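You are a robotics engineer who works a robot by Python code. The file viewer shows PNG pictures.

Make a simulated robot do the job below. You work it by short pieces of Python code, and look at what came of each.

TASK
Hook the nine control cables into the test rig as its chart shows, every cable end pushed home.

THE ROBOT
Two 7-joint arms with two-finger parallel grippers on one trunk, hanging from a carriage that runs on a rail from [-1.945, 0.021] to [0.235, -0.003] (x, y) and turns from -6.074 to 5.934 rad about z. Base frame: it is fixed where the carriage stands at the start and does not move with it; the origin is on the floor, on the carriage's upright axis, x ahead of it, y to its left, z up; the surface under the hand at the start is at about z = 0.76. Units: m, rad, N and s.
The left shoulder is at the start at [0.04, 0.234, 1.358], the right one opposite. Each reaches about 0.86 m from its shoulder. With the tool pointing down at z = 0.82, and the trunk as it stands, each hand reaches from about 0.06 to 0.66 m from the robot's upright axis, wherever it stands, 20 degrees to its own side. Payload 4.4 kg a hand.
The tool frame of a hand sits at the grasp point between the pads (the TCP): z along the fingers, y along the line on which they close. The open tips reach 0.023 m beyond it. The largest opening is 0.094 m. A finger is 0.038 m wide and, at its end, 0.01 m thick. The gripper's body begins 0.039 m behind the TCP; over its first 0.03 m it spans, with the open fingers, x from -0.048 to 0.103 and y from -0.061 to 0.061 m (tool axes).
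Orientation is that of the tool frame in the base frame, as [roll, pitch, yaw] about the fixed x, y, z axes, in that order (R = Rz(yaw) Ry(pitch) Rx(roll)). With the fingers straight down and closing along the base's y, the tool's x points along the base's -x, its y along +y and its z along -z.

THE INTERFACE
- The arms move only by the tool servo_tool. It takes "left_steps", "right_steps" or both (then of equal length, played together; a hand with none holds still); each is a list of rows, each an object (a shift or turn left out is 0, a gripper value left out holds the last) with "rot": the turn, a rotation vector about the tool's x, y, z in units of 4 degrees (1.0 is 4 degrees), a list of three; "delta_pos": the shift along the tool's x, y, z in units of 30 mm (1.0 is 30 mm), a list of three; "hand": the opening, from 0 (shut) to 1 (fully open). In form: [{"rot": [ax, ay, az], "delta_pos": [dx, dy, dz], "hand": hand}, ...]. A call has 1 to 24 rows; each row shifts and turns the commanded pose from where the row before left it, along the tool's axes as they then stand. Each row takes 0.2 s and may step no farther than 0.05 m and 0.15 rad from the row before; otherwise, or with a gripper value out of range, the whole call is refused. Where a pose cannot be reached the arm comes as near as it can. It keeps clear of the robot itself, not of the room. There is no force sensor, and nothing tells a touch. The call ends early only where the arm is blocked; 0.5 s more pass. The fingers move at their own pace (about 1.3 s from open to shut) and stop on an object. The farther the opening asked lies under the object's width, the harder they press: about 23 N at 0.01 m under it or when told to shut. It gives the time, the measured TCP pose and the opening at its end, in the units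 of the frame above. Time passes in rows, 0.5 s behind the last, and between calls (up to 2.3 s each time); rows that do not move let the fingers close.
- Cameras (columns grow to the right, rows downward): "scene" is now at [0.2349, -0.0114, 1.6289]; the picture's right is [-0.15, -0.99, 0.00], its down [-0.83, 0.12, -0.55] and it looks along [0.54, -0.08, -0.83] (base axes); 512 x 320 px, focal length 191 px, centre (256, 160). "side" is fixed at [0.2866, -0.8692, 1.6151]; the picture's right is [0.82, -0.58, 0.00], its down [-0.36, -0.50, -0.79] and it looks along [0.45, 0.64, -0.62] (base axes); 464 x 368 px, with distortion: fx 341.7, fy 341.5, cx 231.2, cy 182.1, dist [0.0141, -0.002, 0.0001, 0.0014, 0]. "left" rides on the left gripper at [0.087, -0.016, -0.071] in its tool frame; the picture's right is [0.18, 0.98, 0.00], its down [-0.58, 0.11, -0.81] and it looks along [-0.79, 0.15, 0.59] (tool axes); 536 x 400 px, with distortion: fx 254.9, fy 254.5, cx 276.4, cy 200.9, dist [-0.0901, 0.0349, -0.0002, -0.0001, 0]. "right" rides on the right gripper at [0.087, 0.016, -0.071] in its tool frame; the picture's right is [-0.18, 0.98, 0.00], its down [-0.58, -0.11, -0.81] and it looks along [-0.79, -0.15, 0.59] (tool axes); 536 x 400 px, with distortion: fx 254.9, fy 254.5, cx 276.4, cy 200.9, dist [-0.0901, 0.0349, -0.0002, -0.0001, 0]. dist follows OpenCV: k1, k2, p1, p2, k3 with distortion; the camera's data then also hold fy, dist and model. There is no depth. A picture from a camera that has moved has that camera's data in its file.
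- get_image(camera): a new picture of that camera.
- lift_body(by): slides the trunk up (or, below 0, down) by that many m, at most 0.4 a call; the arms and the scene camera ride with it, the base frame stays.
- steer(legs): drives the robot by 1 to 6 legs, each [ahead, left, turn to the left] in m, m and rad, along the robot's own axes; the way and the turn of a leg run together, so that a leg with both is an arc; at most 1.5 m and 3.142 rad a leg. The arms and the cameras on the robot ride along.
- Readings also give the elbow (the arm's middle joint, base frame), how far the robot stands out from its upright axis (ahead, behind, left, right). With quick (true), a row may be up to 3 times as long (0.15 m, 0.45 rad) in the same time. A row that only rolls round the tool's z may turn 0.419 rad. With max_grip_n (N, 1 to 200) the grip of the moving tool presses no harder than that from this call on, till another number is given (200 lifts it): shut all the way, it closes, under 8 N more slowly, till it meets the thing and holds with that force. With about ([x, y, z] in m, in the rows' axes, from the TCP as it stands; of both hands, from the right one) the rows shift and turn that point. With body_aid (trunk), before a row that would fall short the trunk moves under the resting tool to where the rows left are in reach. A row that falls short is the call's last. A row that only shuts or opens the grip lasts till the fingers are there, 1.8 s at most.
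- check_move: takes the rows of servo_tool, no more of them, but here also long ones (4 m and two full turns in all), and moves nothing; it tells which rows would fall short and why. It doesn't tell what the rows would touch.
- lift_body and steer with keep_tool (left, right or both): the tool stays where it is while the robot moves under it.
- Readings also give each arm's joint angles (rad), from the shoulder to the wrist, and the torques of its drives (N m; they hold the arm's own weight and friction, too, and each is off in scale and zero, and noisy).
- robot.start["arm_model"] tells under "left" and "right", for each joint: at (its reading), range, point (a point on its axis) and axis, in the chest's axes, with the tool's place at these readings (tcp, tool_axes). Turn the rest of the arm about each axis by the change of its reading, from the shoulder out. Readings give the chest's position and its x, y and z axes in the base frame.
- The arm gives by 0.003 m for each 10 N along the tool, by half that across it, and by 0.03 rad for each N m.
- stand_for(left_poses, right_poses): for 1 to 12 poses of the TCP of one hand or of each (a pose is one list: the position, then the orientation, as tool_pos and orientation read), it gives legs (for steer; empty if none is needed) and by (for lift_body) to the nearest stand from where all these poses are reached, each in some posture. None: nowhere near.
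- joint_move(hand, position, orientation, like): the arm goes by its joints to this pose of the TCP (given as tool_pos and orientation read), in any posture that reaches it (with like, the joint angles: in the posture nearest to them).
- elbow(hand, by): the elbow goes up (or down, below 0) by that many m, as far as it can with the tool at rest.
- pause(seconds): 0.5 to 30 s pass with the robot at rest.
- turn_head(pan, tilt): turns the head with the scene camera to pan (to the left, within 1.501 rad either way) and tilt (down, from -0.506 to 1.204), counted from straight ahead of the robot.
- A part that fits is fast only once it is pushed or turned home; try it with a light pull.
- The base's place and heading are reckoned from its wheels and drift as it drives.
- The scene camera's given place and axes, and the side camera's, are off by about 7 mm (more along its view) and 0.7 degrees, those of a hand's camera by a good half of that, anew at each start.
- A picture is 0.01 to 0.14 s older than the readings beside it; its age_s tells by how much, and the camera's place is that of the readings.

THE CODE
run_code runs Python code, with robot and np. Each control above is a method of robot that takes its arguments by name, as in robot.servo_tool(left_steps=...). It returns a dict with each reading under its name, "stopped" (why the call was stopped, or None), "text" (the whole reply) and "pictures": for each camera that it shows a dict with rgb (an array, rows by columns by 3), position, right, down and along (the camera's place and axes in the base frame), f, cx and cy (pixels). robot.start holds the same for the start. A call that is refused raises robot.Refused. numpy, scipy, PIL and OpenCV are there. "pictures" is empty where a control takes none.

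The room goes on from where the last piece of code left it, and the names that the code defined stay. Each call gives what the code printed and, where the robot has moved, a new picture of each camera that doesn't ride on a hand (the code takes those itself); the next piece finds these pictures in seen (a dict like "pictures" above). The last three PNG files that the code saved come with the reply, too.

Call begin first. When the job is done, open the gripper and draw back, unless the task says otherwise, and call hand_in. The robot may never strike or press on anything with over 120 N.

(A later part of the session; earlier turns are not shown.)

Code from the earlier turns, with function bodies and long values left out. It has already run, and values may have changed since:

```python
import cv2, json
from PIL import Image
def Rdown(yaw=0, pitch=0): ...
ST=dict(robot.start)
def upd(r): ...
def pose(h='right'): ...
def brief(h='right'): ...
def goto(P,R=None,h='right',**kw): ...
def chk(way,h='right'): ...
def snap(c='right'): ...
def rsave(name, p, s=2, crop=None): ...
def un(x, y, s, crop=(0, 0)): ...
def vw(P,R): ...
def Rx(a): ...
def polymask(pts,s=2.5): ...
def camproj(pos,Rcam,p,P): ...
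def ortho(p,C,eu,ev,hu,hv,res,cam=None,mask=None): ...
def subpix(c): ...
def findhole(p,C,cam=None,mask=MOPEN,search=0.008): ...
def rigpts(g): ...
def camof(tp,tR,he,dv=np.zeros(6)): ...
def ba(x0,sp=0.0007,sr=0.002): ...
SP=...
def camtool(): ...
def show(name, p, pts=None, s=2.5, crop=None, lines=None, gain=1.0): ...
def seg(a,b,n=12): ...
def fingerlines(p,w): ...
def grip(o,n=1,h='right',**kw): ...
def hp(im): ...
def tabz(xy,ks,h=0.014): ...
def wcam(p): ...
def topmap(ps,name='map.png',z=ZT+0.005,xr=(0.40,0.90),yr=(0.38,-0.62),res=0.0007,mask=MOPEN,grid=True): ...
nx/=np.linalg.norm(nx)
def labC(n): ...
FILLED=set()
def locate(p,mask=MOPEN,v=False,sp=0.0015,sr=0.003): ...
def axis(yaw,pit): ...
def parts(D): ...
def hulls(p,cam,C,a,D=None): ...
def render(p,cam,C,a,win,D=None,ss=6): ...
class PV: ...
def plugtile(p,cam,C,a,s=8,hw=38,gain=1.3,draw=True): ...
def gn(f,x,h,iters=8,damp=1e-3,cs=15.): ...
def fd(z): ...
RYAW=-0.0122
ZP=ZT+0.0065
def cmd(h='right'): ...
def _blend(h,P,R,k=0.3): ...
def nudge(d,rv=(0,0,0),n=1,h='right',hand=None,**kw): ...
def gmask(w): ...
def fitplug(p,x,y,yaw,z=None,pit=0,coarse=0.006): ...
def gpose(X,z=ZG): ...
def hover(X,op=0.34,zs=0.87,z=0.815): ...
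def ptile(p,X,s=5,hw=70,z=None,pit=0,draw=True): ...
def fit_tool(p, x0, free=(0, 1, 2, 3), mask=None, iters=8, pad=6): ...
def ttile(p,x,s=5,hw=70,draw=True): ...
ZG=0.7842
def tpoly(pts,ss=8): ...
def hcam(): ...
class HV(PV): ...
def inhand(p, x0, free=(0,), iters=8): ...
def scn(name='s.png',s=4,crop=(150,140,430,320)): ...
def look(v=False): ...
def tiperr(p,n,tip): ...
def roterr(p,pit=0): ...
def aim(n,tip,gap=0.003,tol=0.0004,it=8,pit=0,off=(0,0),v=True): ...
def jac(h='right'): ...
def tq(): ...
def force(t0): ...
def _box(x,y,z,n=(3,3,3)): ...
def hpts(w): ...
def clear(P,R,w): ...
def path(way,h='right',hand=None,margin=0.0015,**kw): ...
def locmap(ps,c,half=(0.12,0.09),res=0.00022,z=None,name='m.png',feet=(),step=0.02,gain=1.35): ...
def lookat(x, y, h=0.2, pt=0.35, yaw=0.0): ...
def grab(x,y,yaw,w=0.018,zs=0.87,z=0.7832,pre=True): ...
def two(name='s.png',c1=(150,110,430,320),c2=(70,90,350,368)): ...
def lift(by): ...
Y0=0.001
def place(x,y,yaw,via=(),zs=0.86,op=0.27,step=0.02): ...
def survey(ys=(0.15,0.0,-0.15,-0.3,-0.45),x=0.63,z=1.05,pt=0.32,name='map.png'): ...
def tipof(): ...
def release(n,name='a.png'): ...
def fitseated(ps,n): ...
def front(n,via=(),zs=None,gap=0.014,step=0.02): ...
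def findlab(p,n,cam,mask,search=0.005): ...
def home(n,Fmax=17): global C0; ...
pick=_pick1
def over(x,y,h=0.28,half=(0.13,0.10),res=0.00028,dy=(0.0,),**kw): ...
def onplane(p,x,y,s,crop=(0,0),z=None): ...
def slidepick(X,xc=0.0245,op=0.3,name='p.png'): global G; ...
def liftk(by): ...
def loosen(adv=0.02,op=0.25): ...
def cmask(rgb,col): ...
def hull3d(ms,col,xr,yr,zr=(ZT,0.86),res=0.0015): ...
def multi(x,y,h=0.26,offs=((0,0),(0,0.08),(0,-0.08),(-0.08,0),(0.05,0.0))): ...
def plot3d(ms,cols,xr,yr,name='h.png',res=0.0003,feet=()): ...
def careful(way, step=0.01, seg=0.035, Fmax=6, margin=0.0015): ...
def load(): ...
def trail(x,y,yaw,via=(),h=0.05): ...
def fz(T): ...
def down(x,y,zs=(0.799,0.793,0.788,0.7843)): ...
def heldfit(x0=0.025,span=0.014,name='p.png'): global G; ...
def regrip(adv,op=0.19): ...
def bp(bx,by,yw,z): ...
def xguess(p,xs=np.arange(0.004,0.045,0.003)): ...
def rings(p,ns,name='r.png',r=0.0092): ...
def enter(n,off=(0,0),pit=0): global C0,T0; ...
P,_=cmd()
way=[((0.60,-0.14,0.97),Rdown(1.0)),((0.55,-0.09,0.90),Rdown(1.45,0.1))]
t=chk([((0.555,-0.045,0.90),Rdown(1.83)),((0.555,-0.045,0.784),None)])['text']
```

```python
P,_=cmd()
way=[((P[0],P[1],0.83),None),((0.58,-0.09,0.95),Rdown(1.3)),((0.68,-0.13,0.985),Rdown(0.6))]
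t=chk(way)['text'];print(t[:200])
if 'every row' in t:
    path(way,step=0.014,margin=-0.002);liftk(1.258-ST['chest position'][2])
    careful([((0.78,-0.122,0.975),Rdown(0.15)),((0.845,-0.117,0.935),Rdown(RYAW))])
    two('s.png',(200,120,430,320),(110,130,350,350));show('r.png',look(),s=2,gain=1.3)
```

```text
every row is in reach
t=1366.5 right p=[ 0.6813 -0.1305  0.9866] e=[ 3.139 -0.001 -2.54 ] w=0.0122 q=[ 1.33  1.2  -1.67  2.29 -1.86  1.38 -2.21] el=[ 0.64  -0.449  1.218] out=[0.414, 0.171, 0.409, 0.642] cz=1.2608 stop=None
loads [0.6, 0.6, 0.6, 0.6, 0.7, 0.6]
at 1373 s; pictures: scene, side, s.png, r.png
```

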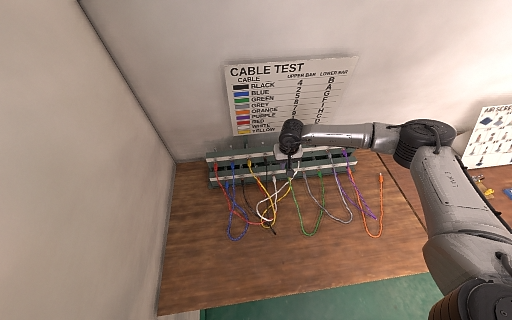

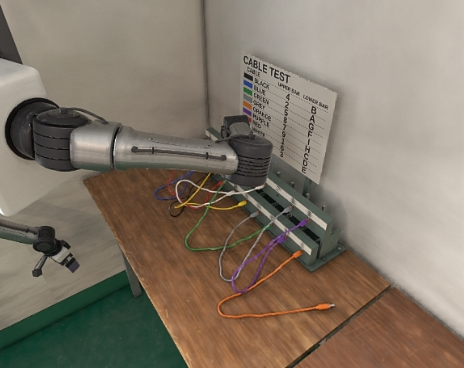

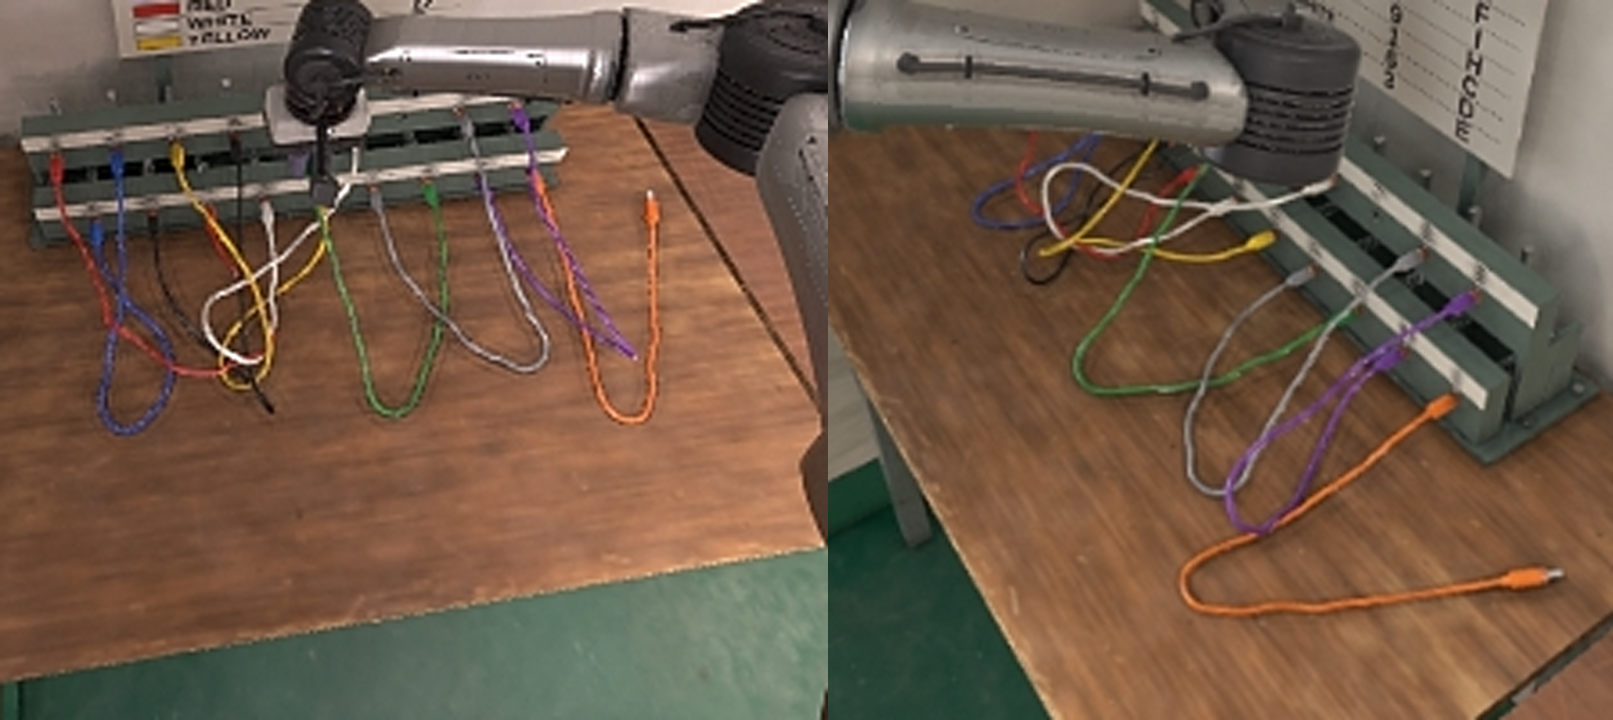

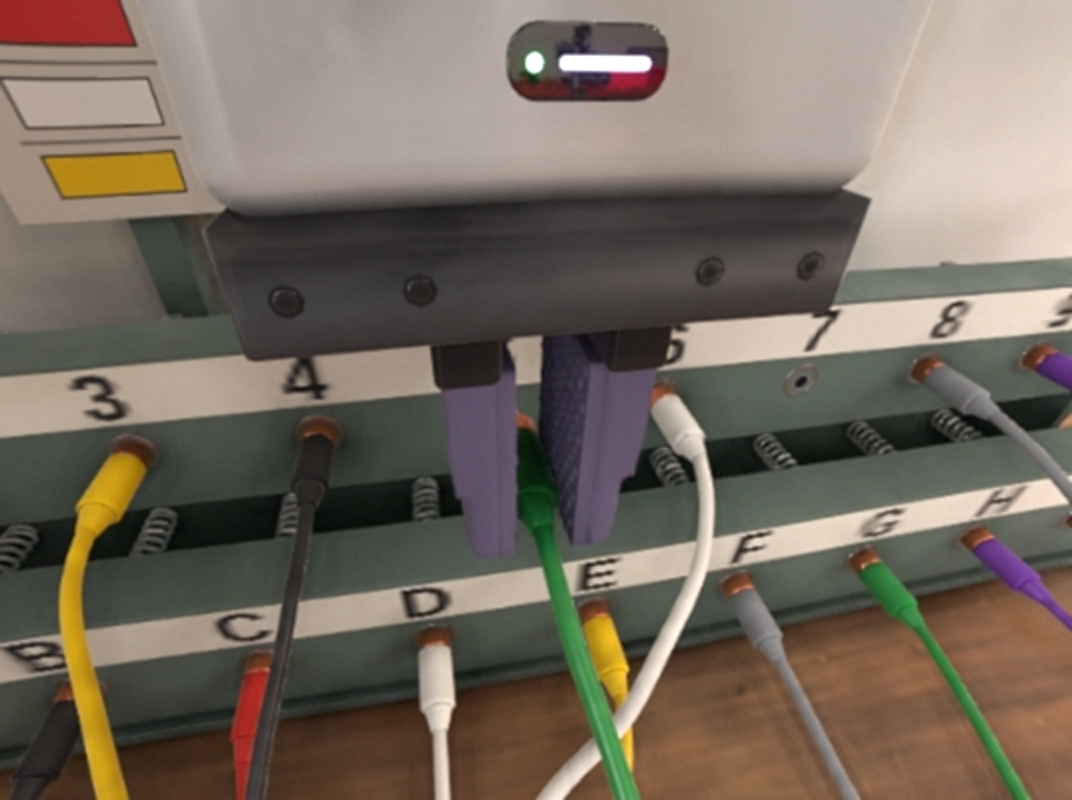

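```python
if front('5',zs=0.915) and enter('5') and home('5'): release('5')
two('s.png',(200,120,430,320),(110,130,350,350))
```

```text
loc LD LE LF L7 7 L8 rms 0.05 dv [ 0.5 -0.8  0.2 -1.5 -1.4 -1.2] sd [0.17 0.1  0.19]
in hand x 23.1 was 23.04 pitch fit -0.014 w 0.0122
aimed True [ 0.09  0.17 -0.46] 5 [0.17 0.09 0.19] [-0.7  0.1  0.7]
    2.0 [ 1.26 -0.8  -0.76] [-0.4  0.1  1. ]
    4.5 [ 3.33 -0.1  -0.04] [0.7 0.3 2.5]
    7.0 [ 4.67 -0.09 -0.11] [2.8 1.1 4.6]
push 10:7.4/3N 13:8.7/7N 16:10.1/11N 18:11.9/9N 19:13.3/9N 21:14.5/11N 22:14.5/14N 24:14.5/19N end [14.55  0.06 -0.03]
relaxed [14.57  0.07 -0.  ] [0.  2.3 2.9]
seated 5 [-0.02  0.    0.  ] [-0.019 -0.007] 11.1 [5, 7, 8]
at 1390 s; pictures: scene, side, g.png, a.png, s.png
```

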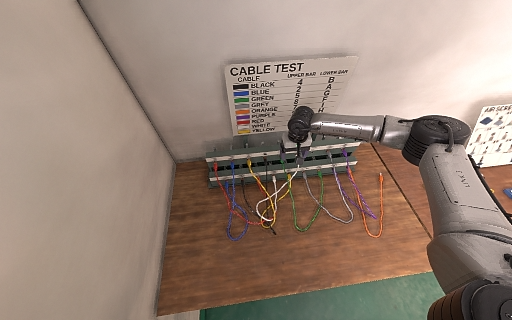

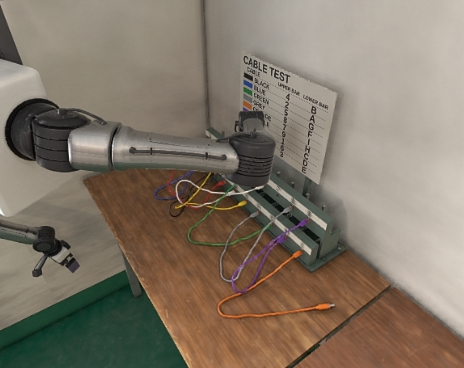

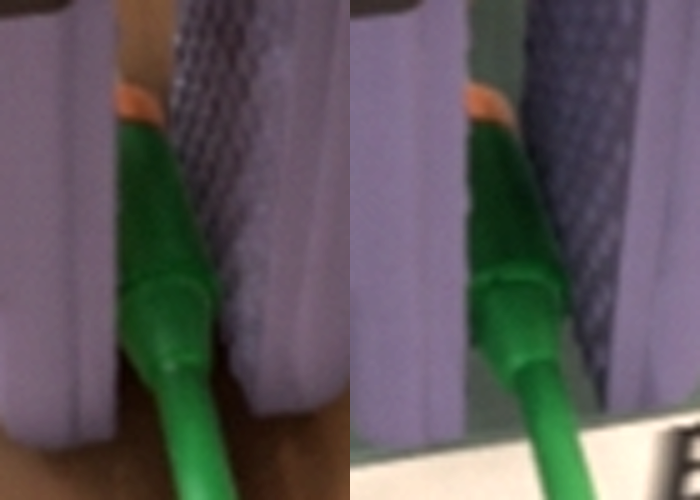

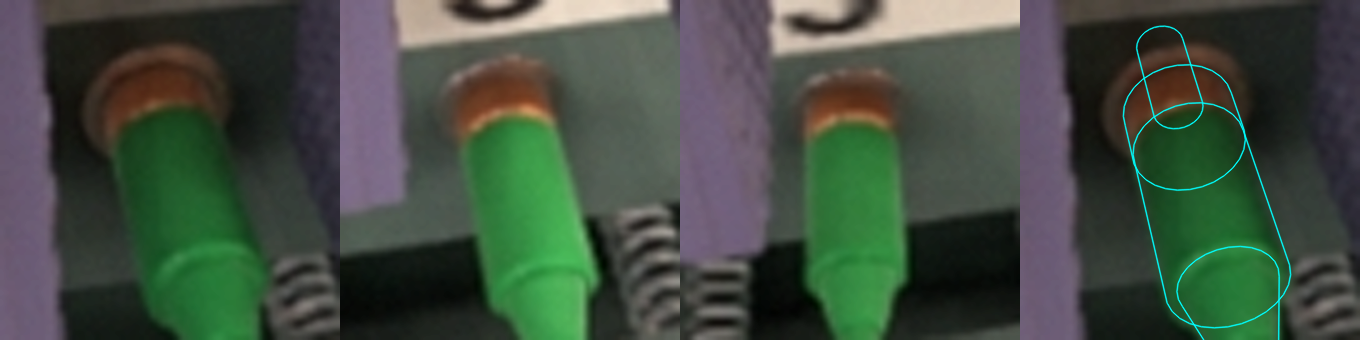

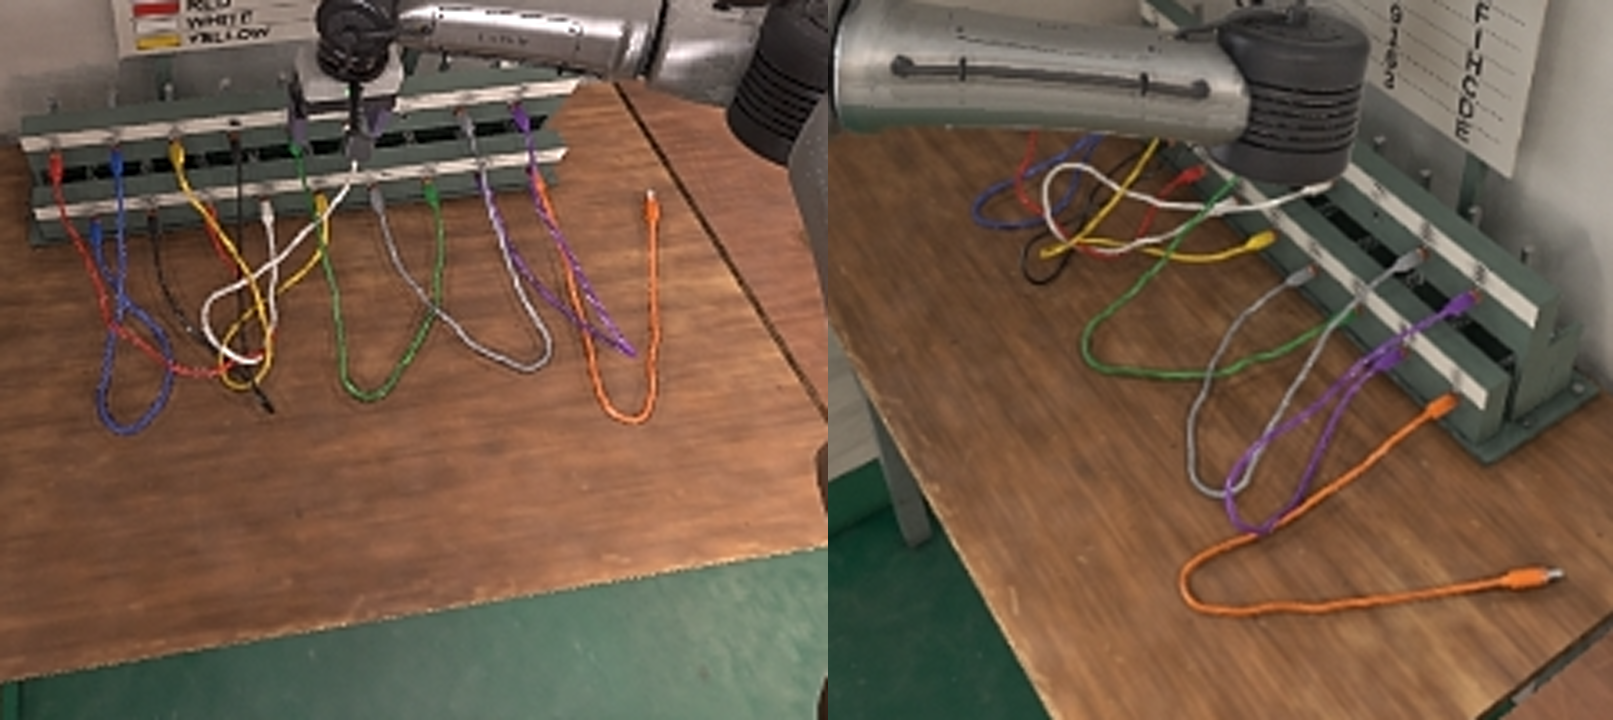

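```python
P,_=cmd()
way=[((P[0]-0.05,P[1],1.01),None),((0.76,-0.40,1.03),Rdown(-0.2)),((0.77,-0.555,0.93),Rdown(-0.35,0.1))];t=chk(way)['text'];print(t[:200])
if 'every row' in t:
    path(way,step=0.035,hand=0.8);p=look(True);print(brief());locmap([p],(0.80,-0.57),(0.09,0.07),res=0.0002,z=ZP)
```

```text
every row is in reach
loc LI rms 0.01 dv [-1.4  0.6 -0.9 -0.2  0.8  0.8] sd [1.22 0.68 1.29]
t=1394.4 right p=[ 0.7689 -0.5537  0.9282] e=[ 3.141 -0.097  2.791] w=0.0757 q=[ 1.15  1.68 -1.72  1.39 -1.36  1.12 -2.74] el=[ 0.499 -0.549  1.254] out=[0.339, 0.174, 0.413, 0.785] cz=1.2539 stop=None
at 1394 s; pictures: scene, side, m.png
```

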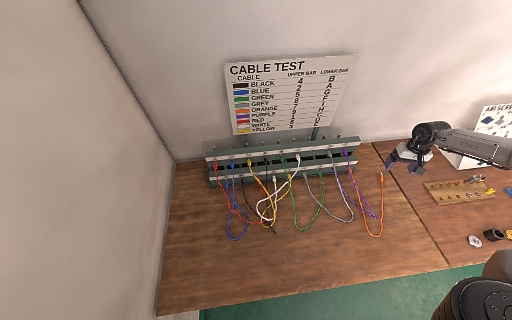

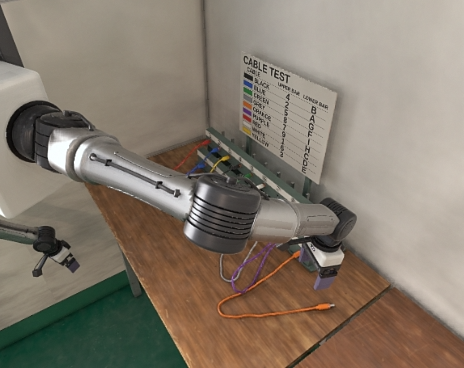

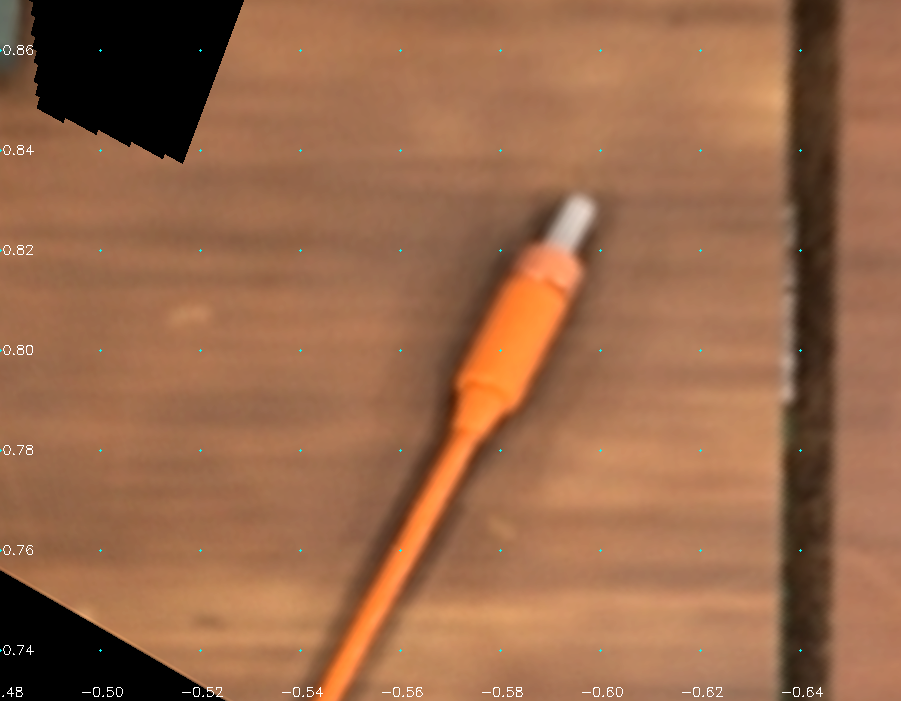

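```python
print(clear(np.array([0.796,-0.58,ZG]),Rdown(-0.48),0.03))
G=pick([0.818,-0.591,-0.48],op=0.32,zs=0.88)
```

```text
{'lo': np.float64(0.1473275912937731), 'up': np.float64(0.19232759129377308), 'tab': np.float64(0.003199999999999979), 'wall': np.float64(0.8775456486737652), 'chart': np.float64(0.10825571399856382)}
hover [ 0.8185 -0.5914 -0.4602] 5.2
pick [ 0.8186 -0.5917 -0.4605] open fit [ 21.68   0.73 -15.96  -1.43   0.  ] 7.3 zr -17.8 n 0 w 0.0119 held x 21.68 7.9
at 1401 s; pictures: scene, side, p.png
```

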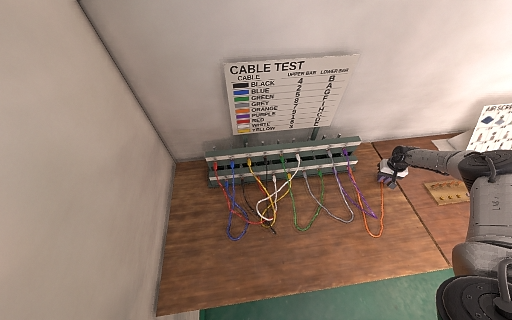

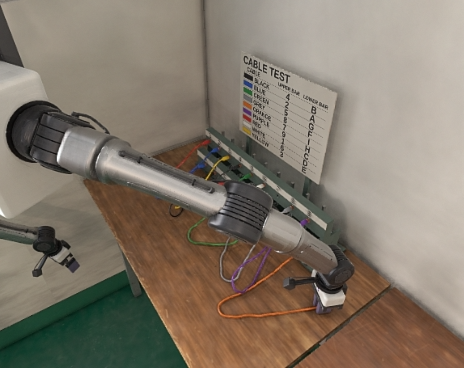

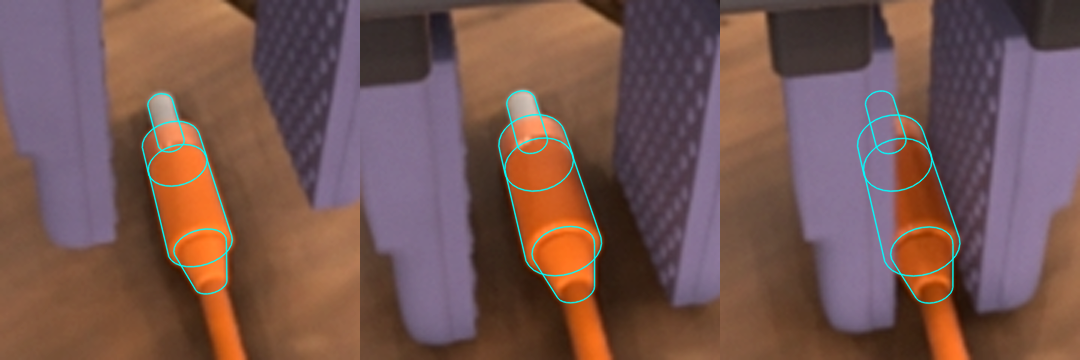

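```python
grip(0.3,1);_,R=cmd();nudge(R[:,0]*0.003+np.array([0,0,-0.001]),n=2);p2=look();zr=ZP-p2['vp'][2]+0.0005
x,s=fit_tool(p2,[0.0245,Y0,-0.016,0,0]);print((x*1e3).round(2),s,zr)
grip(0,2);p3=look();z=0.65*(x[2]-0.0002)+0.35*zr
xi,si,_=inhand(p3,[x[0],Y0,z,0,0]);G=dict(open=x,z=z,x=xi[0],p=p3,w=ST['right_grip_width']);print(z,xi[0],si,G['w'])
Image.fromarray(np.hstack([ttile(p2,x,4,60),ttile(p3,xi,4,60),ttile(p3,xi,4,60,False)])).save('p.png')
```

```text
[ 24.4    0.91 -14.95  -6.41   0.  ] 7.6257590295931355 -0.014899999999999969
-0.015065600931342484 0.025163855717063005 7.44844886964871 0.0119
at 1404 s; pictures: scene, side, p.png
```

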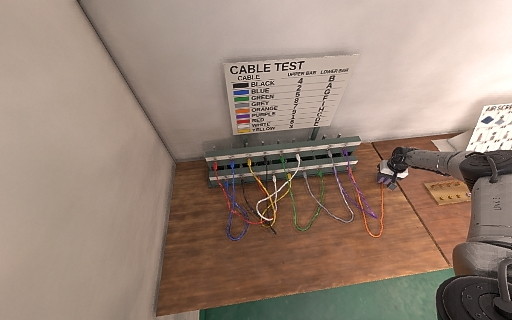

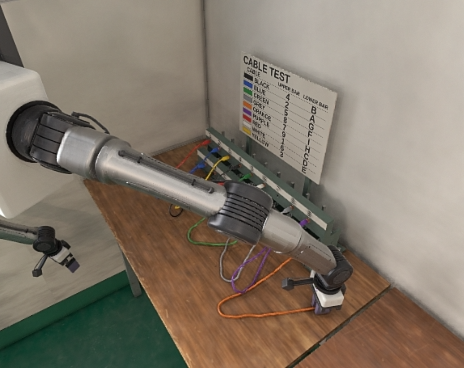

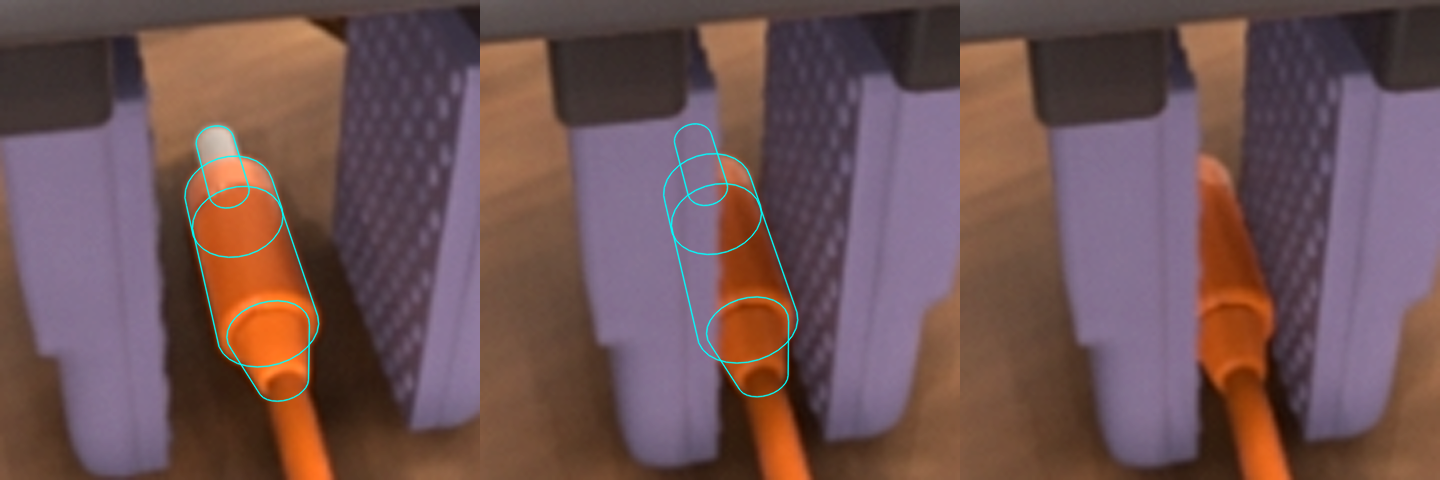

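```python
P,_=cmd()
path([((P[0],P[1],0.82),None),((0.77,-0.56,0.93),Rdown(-0.35)),((0.76,-0.48,0.99),Rdown(-0.2))],step=0.014,margin=-0.002)
careful([((0.76,-0.36,1.0),Rdown(0)),((0.79,-0.275,0.985),None)])
two('s0.png',(230,110,440,300),(130,130,370,350))
careful([((0.845,-0.257,0.935),Rdown(RYAW))])
two('s.png',(230,110,440,300),(130,130,370,350));show('r.png',look(),s=2,gain=1.3)
```

```text
loads [0.5, 0.8, 0.5, 0.9, 0.6, 0.6, 0.4]
loads [0.7, 0.9, 0.5]
at 1420 s; pictures: scene, side, s0.png, s.png, r.png
```

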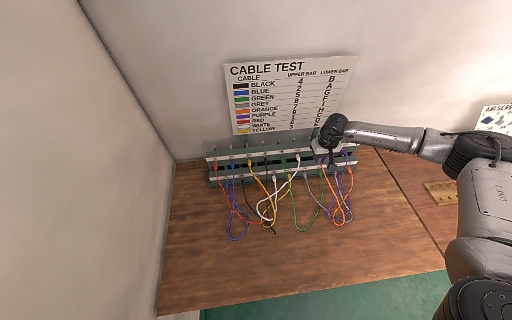

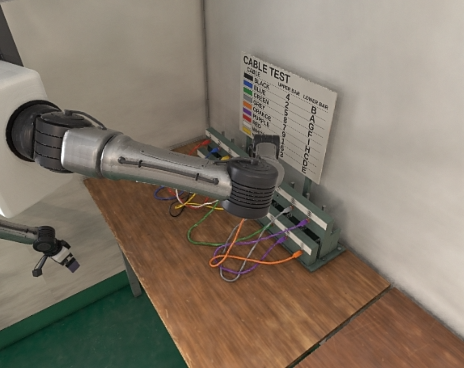

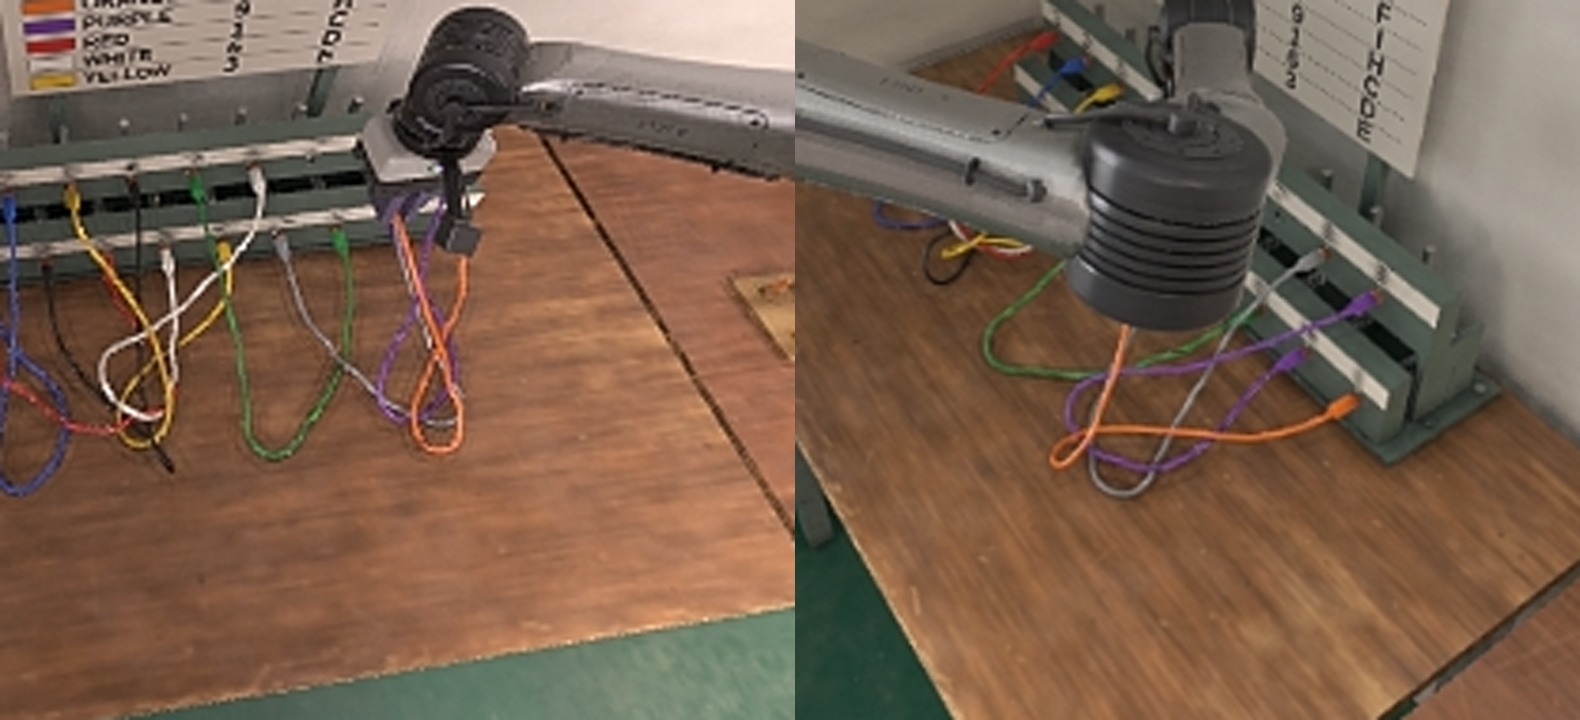

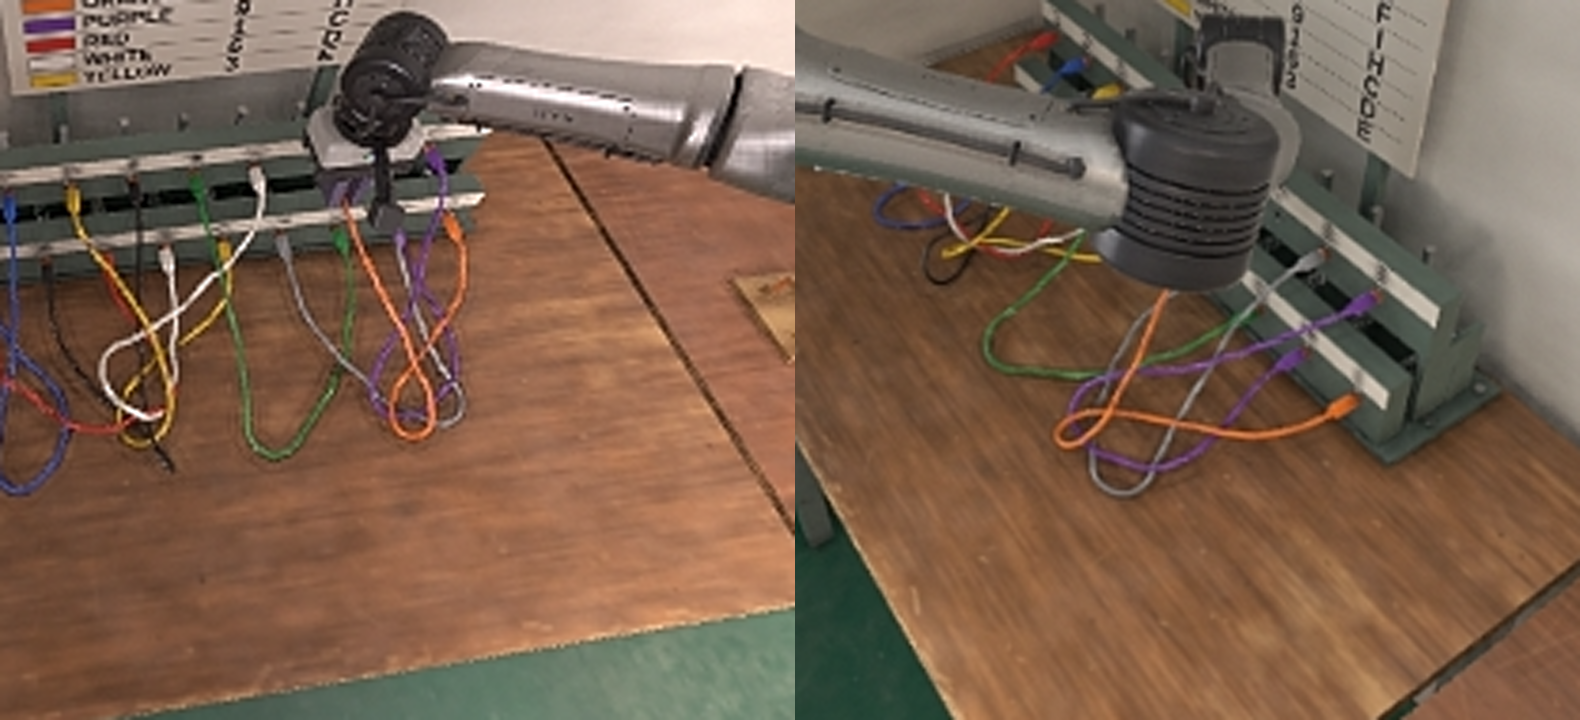

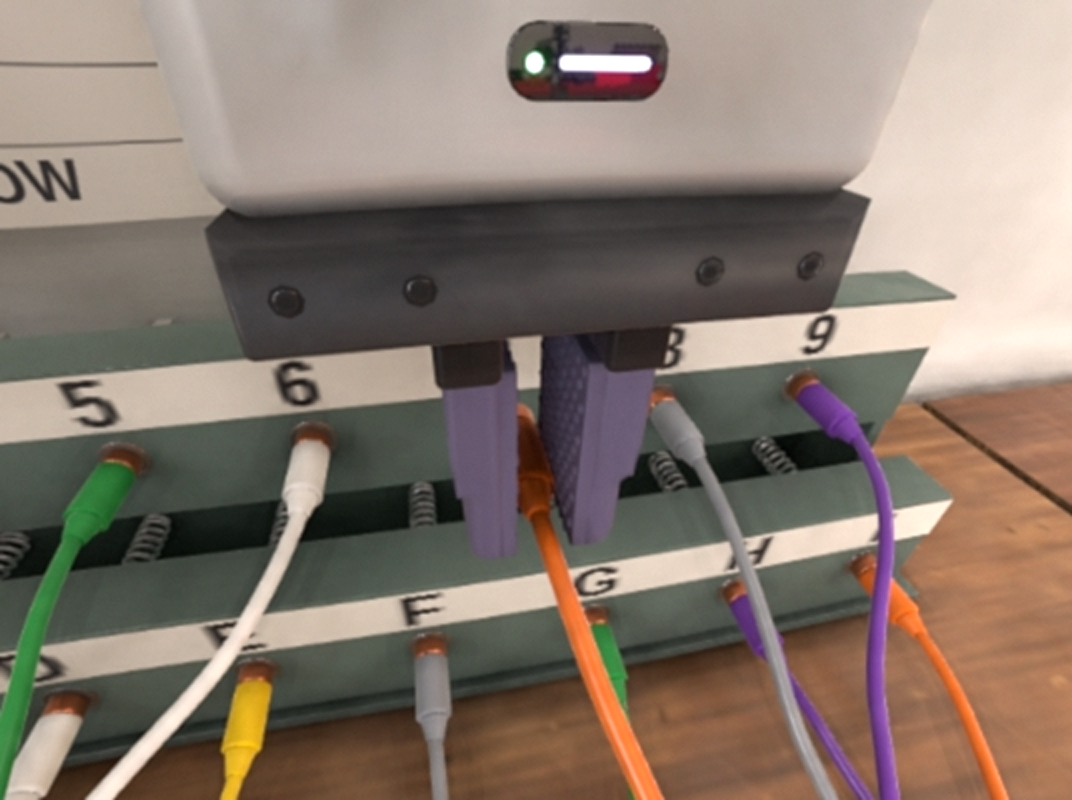

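```python
if front('7',zs=0.915) and enter('7') and home('7'): release('7')
two('s.png',(200,120,430,320),(110,130,350,350));print(sorted(FILLED))
```

```text
loc LF LG L5 rms 0.03 dv [-0.9  0.1  0.2  0.2  0.1 -0.9] sd [0.18 0.18 0.21]
in hand x 26.18 was 25.16 pitch fit -0.032 w 0.0119
aimed True [-0.83  0.36 -0.29] 3 [0.19 0.15 0.24] [ 0.2 -0.2  0.1]
    2.0 [1.77 0.09 0.09] [ 1.4  0.3 -1.5]
    4.5 [3.66 0.08 0.11] [ 4.7  0.2 -4.3]
    7.0 [5.51 0.19 0.11] [ 3.1  0.6 -1.7]
push 10:7.6/8N 13:8.4/11N 16:12.7/10N 18:13.1/13N 19:13.1/18N end [13.08  0.08  0.06]
relaxed [13.06  0.07  0.13] [ 3.9  1.6 -0.9]
seated 7 [0.29 0.   0.  ] [-0.017 -0.009] 11.5 [4, 4, 6]
['1', '2', '3', '4', '5', '6', '7', '8', '9', 'A', 'B', 'C', 'D', 'E', 'F', 'G', 'H', 'I']
at 1432 s; pictures: scene, side, g.png, a.png, s.png
```

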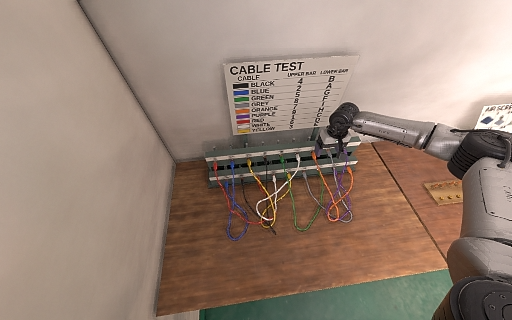

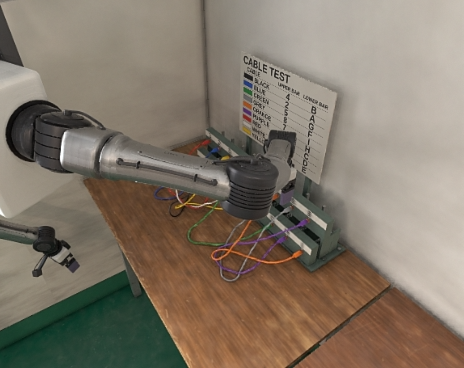

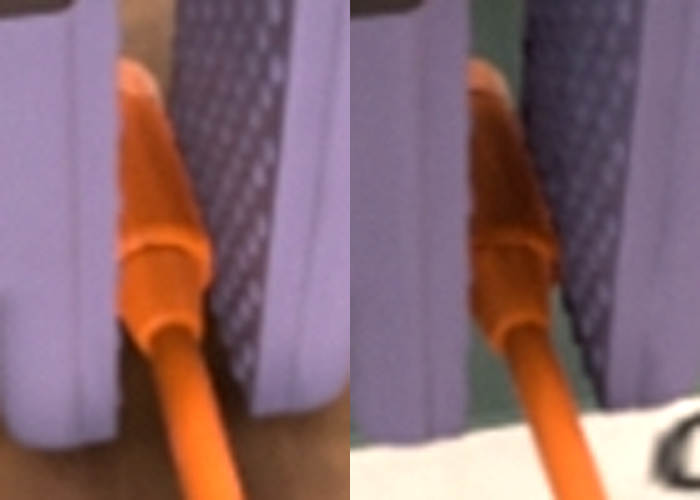

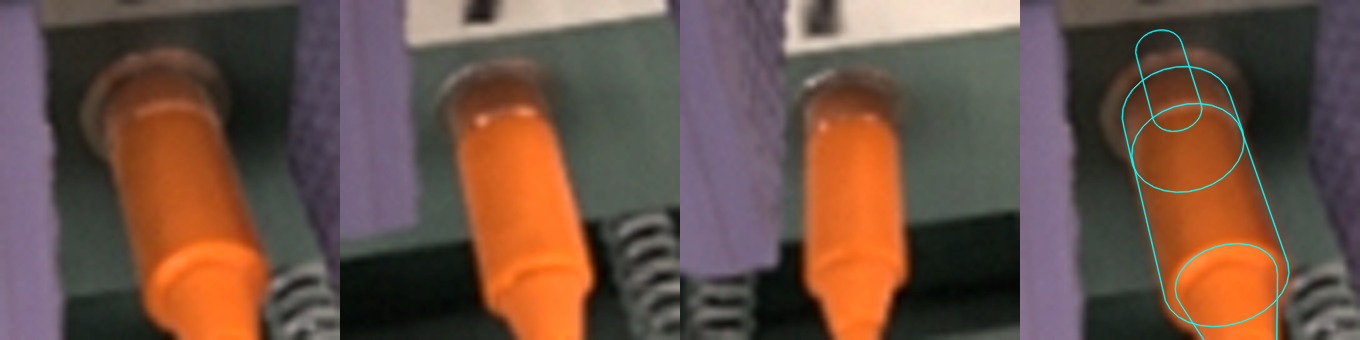

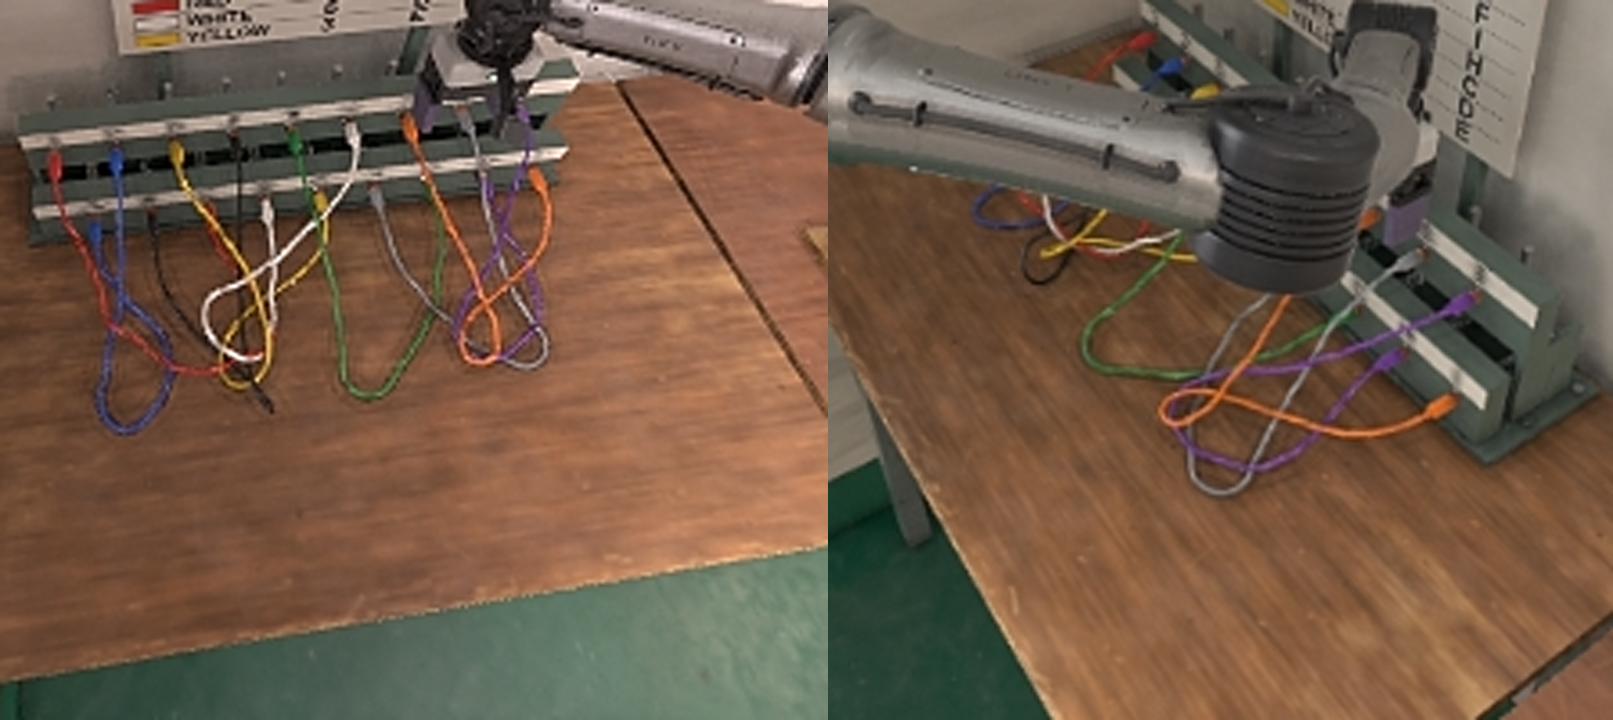

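```python
P,_=cmd();path([((0.83,P[1],0.975),Rdown(RYAW))],hand=1.0,step=0.02)
IV=[]
for y in np.arange(-0.43,0.18,0.035*2):
    path([((0.835,y+0.017,0.968),Rdown(RYAW))],step=0.025);IV.append(look())
print([p['n'] for p in IV])
def tilesfor(n,k=0):
    c=[]
    for p in IV:
        pts=np.array([SP[n]-nx*d for d in (0,0.01,0.02,0.035)]);uv=camproj(*p['cam'],p,pts)
        ok=all(12<u<523 and 12<v<388 and p['mask'][max(0,int(v)-7):int(v)+8,max(0,int(u)-7):int(u)+8].max()==0 for u,v in uv)
        if ok: c.append((abs(abs(p['cam'][0][1]-SP[n][1])-k),len(c),p))
    return [t[2] for t in sorted(c)]
for nm,row in (('u.png','123456789'),('l.png','ABCDEFGHI')):
    rows=[]
    for k in (0.0,0.13):
        ts=[]
        for n in row:
            c=tilesfor(n,k)
            if not c: ts.append(np.zeros((200,200,3),np.uint8));continue
            p=c[0];im=cv2.resize(plugtile(p,p['cam'],SP[n],nx,5,24,draw=0,gain=1.5),(200,200));im=np.ascontiguousarray(im);cv2.putText(im,n,(5,22),0,0.8,(255,255,255),2);ts.append(im)
        rows.append(np.hstack(ts))
    Image.fromarray(np.vstack(rows)).save(nm)
```

```text
[5, 7, 5, 6, 8, 7, 7, 5, 5]
at 1443 s; pictures: scene, side, u.png, l.png
```

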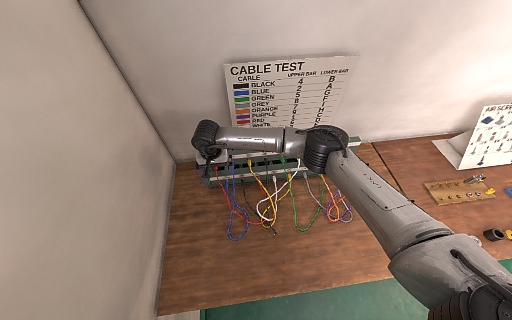

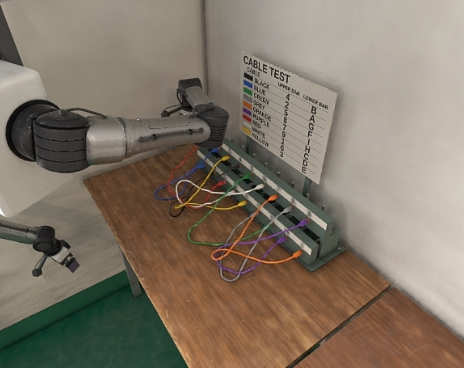

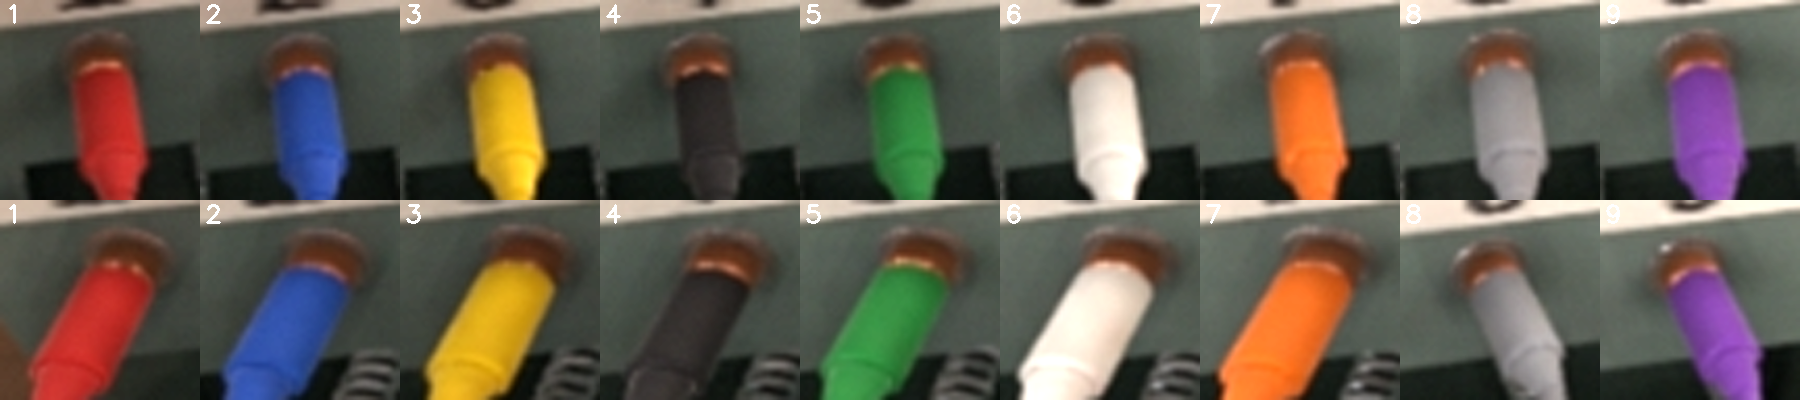

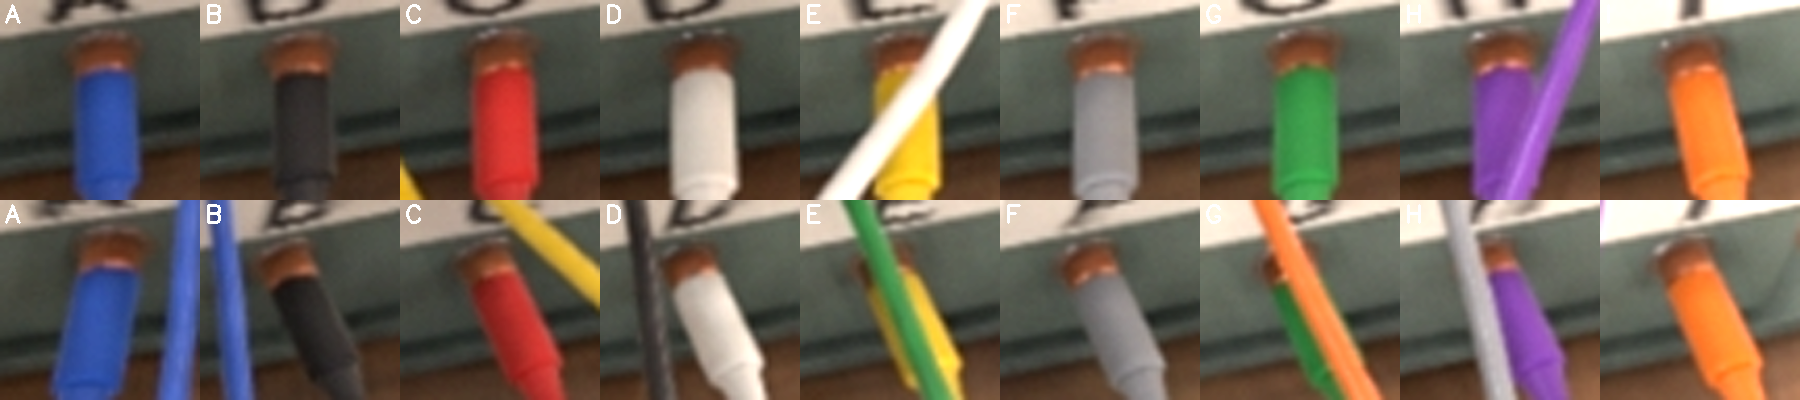

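```python
P,_=cmd()
way=[((0.78,P[1]-0.02,1.04),None),((0.72,-0.10,1.10),None)];t=chk(way+[((0.64,-0.42,1.08),None)])['text'];print(t[:200])
path(way,step=0.035,hand=1.0)
pr=look();show('r.png',pr,s=2,gain=1.1)
way=[((0.70,-0.30,1.09),None),((0.60,-0.50,1.06),Rdown(-0.5))];t=chk(way)['text'];print(t[:200])
if 'every row' in t: path(way,step=0.035)
upd(robot.pause(seconds=5));print(brief(),ST['left_grip_width'])
im=snap('scene')['rgb']; Image.fromarray(cv2.resize(im[45:255,190:390],None,fx=5,fy=5,interpolation=cv2.INTER_CUBIC)).save('s.png')
```

```text
every row is in reach
every row is in reach
t=1453.6 right p=[ 0.5987 -0.5005  1.0588] e=[-3.142  0.001  2.638] w=0.0935 q=[ 1.25  2.26 -1.58  2.17 -1.54  1.24 -2.33] el=[ 0.294 -0.564  1.324] out=[0.283, 0.241, 0.411, 0.658] cz=1.2566 stop=None 0.094
at 1454 s; pictures: scene, side, r.png, s.png
```

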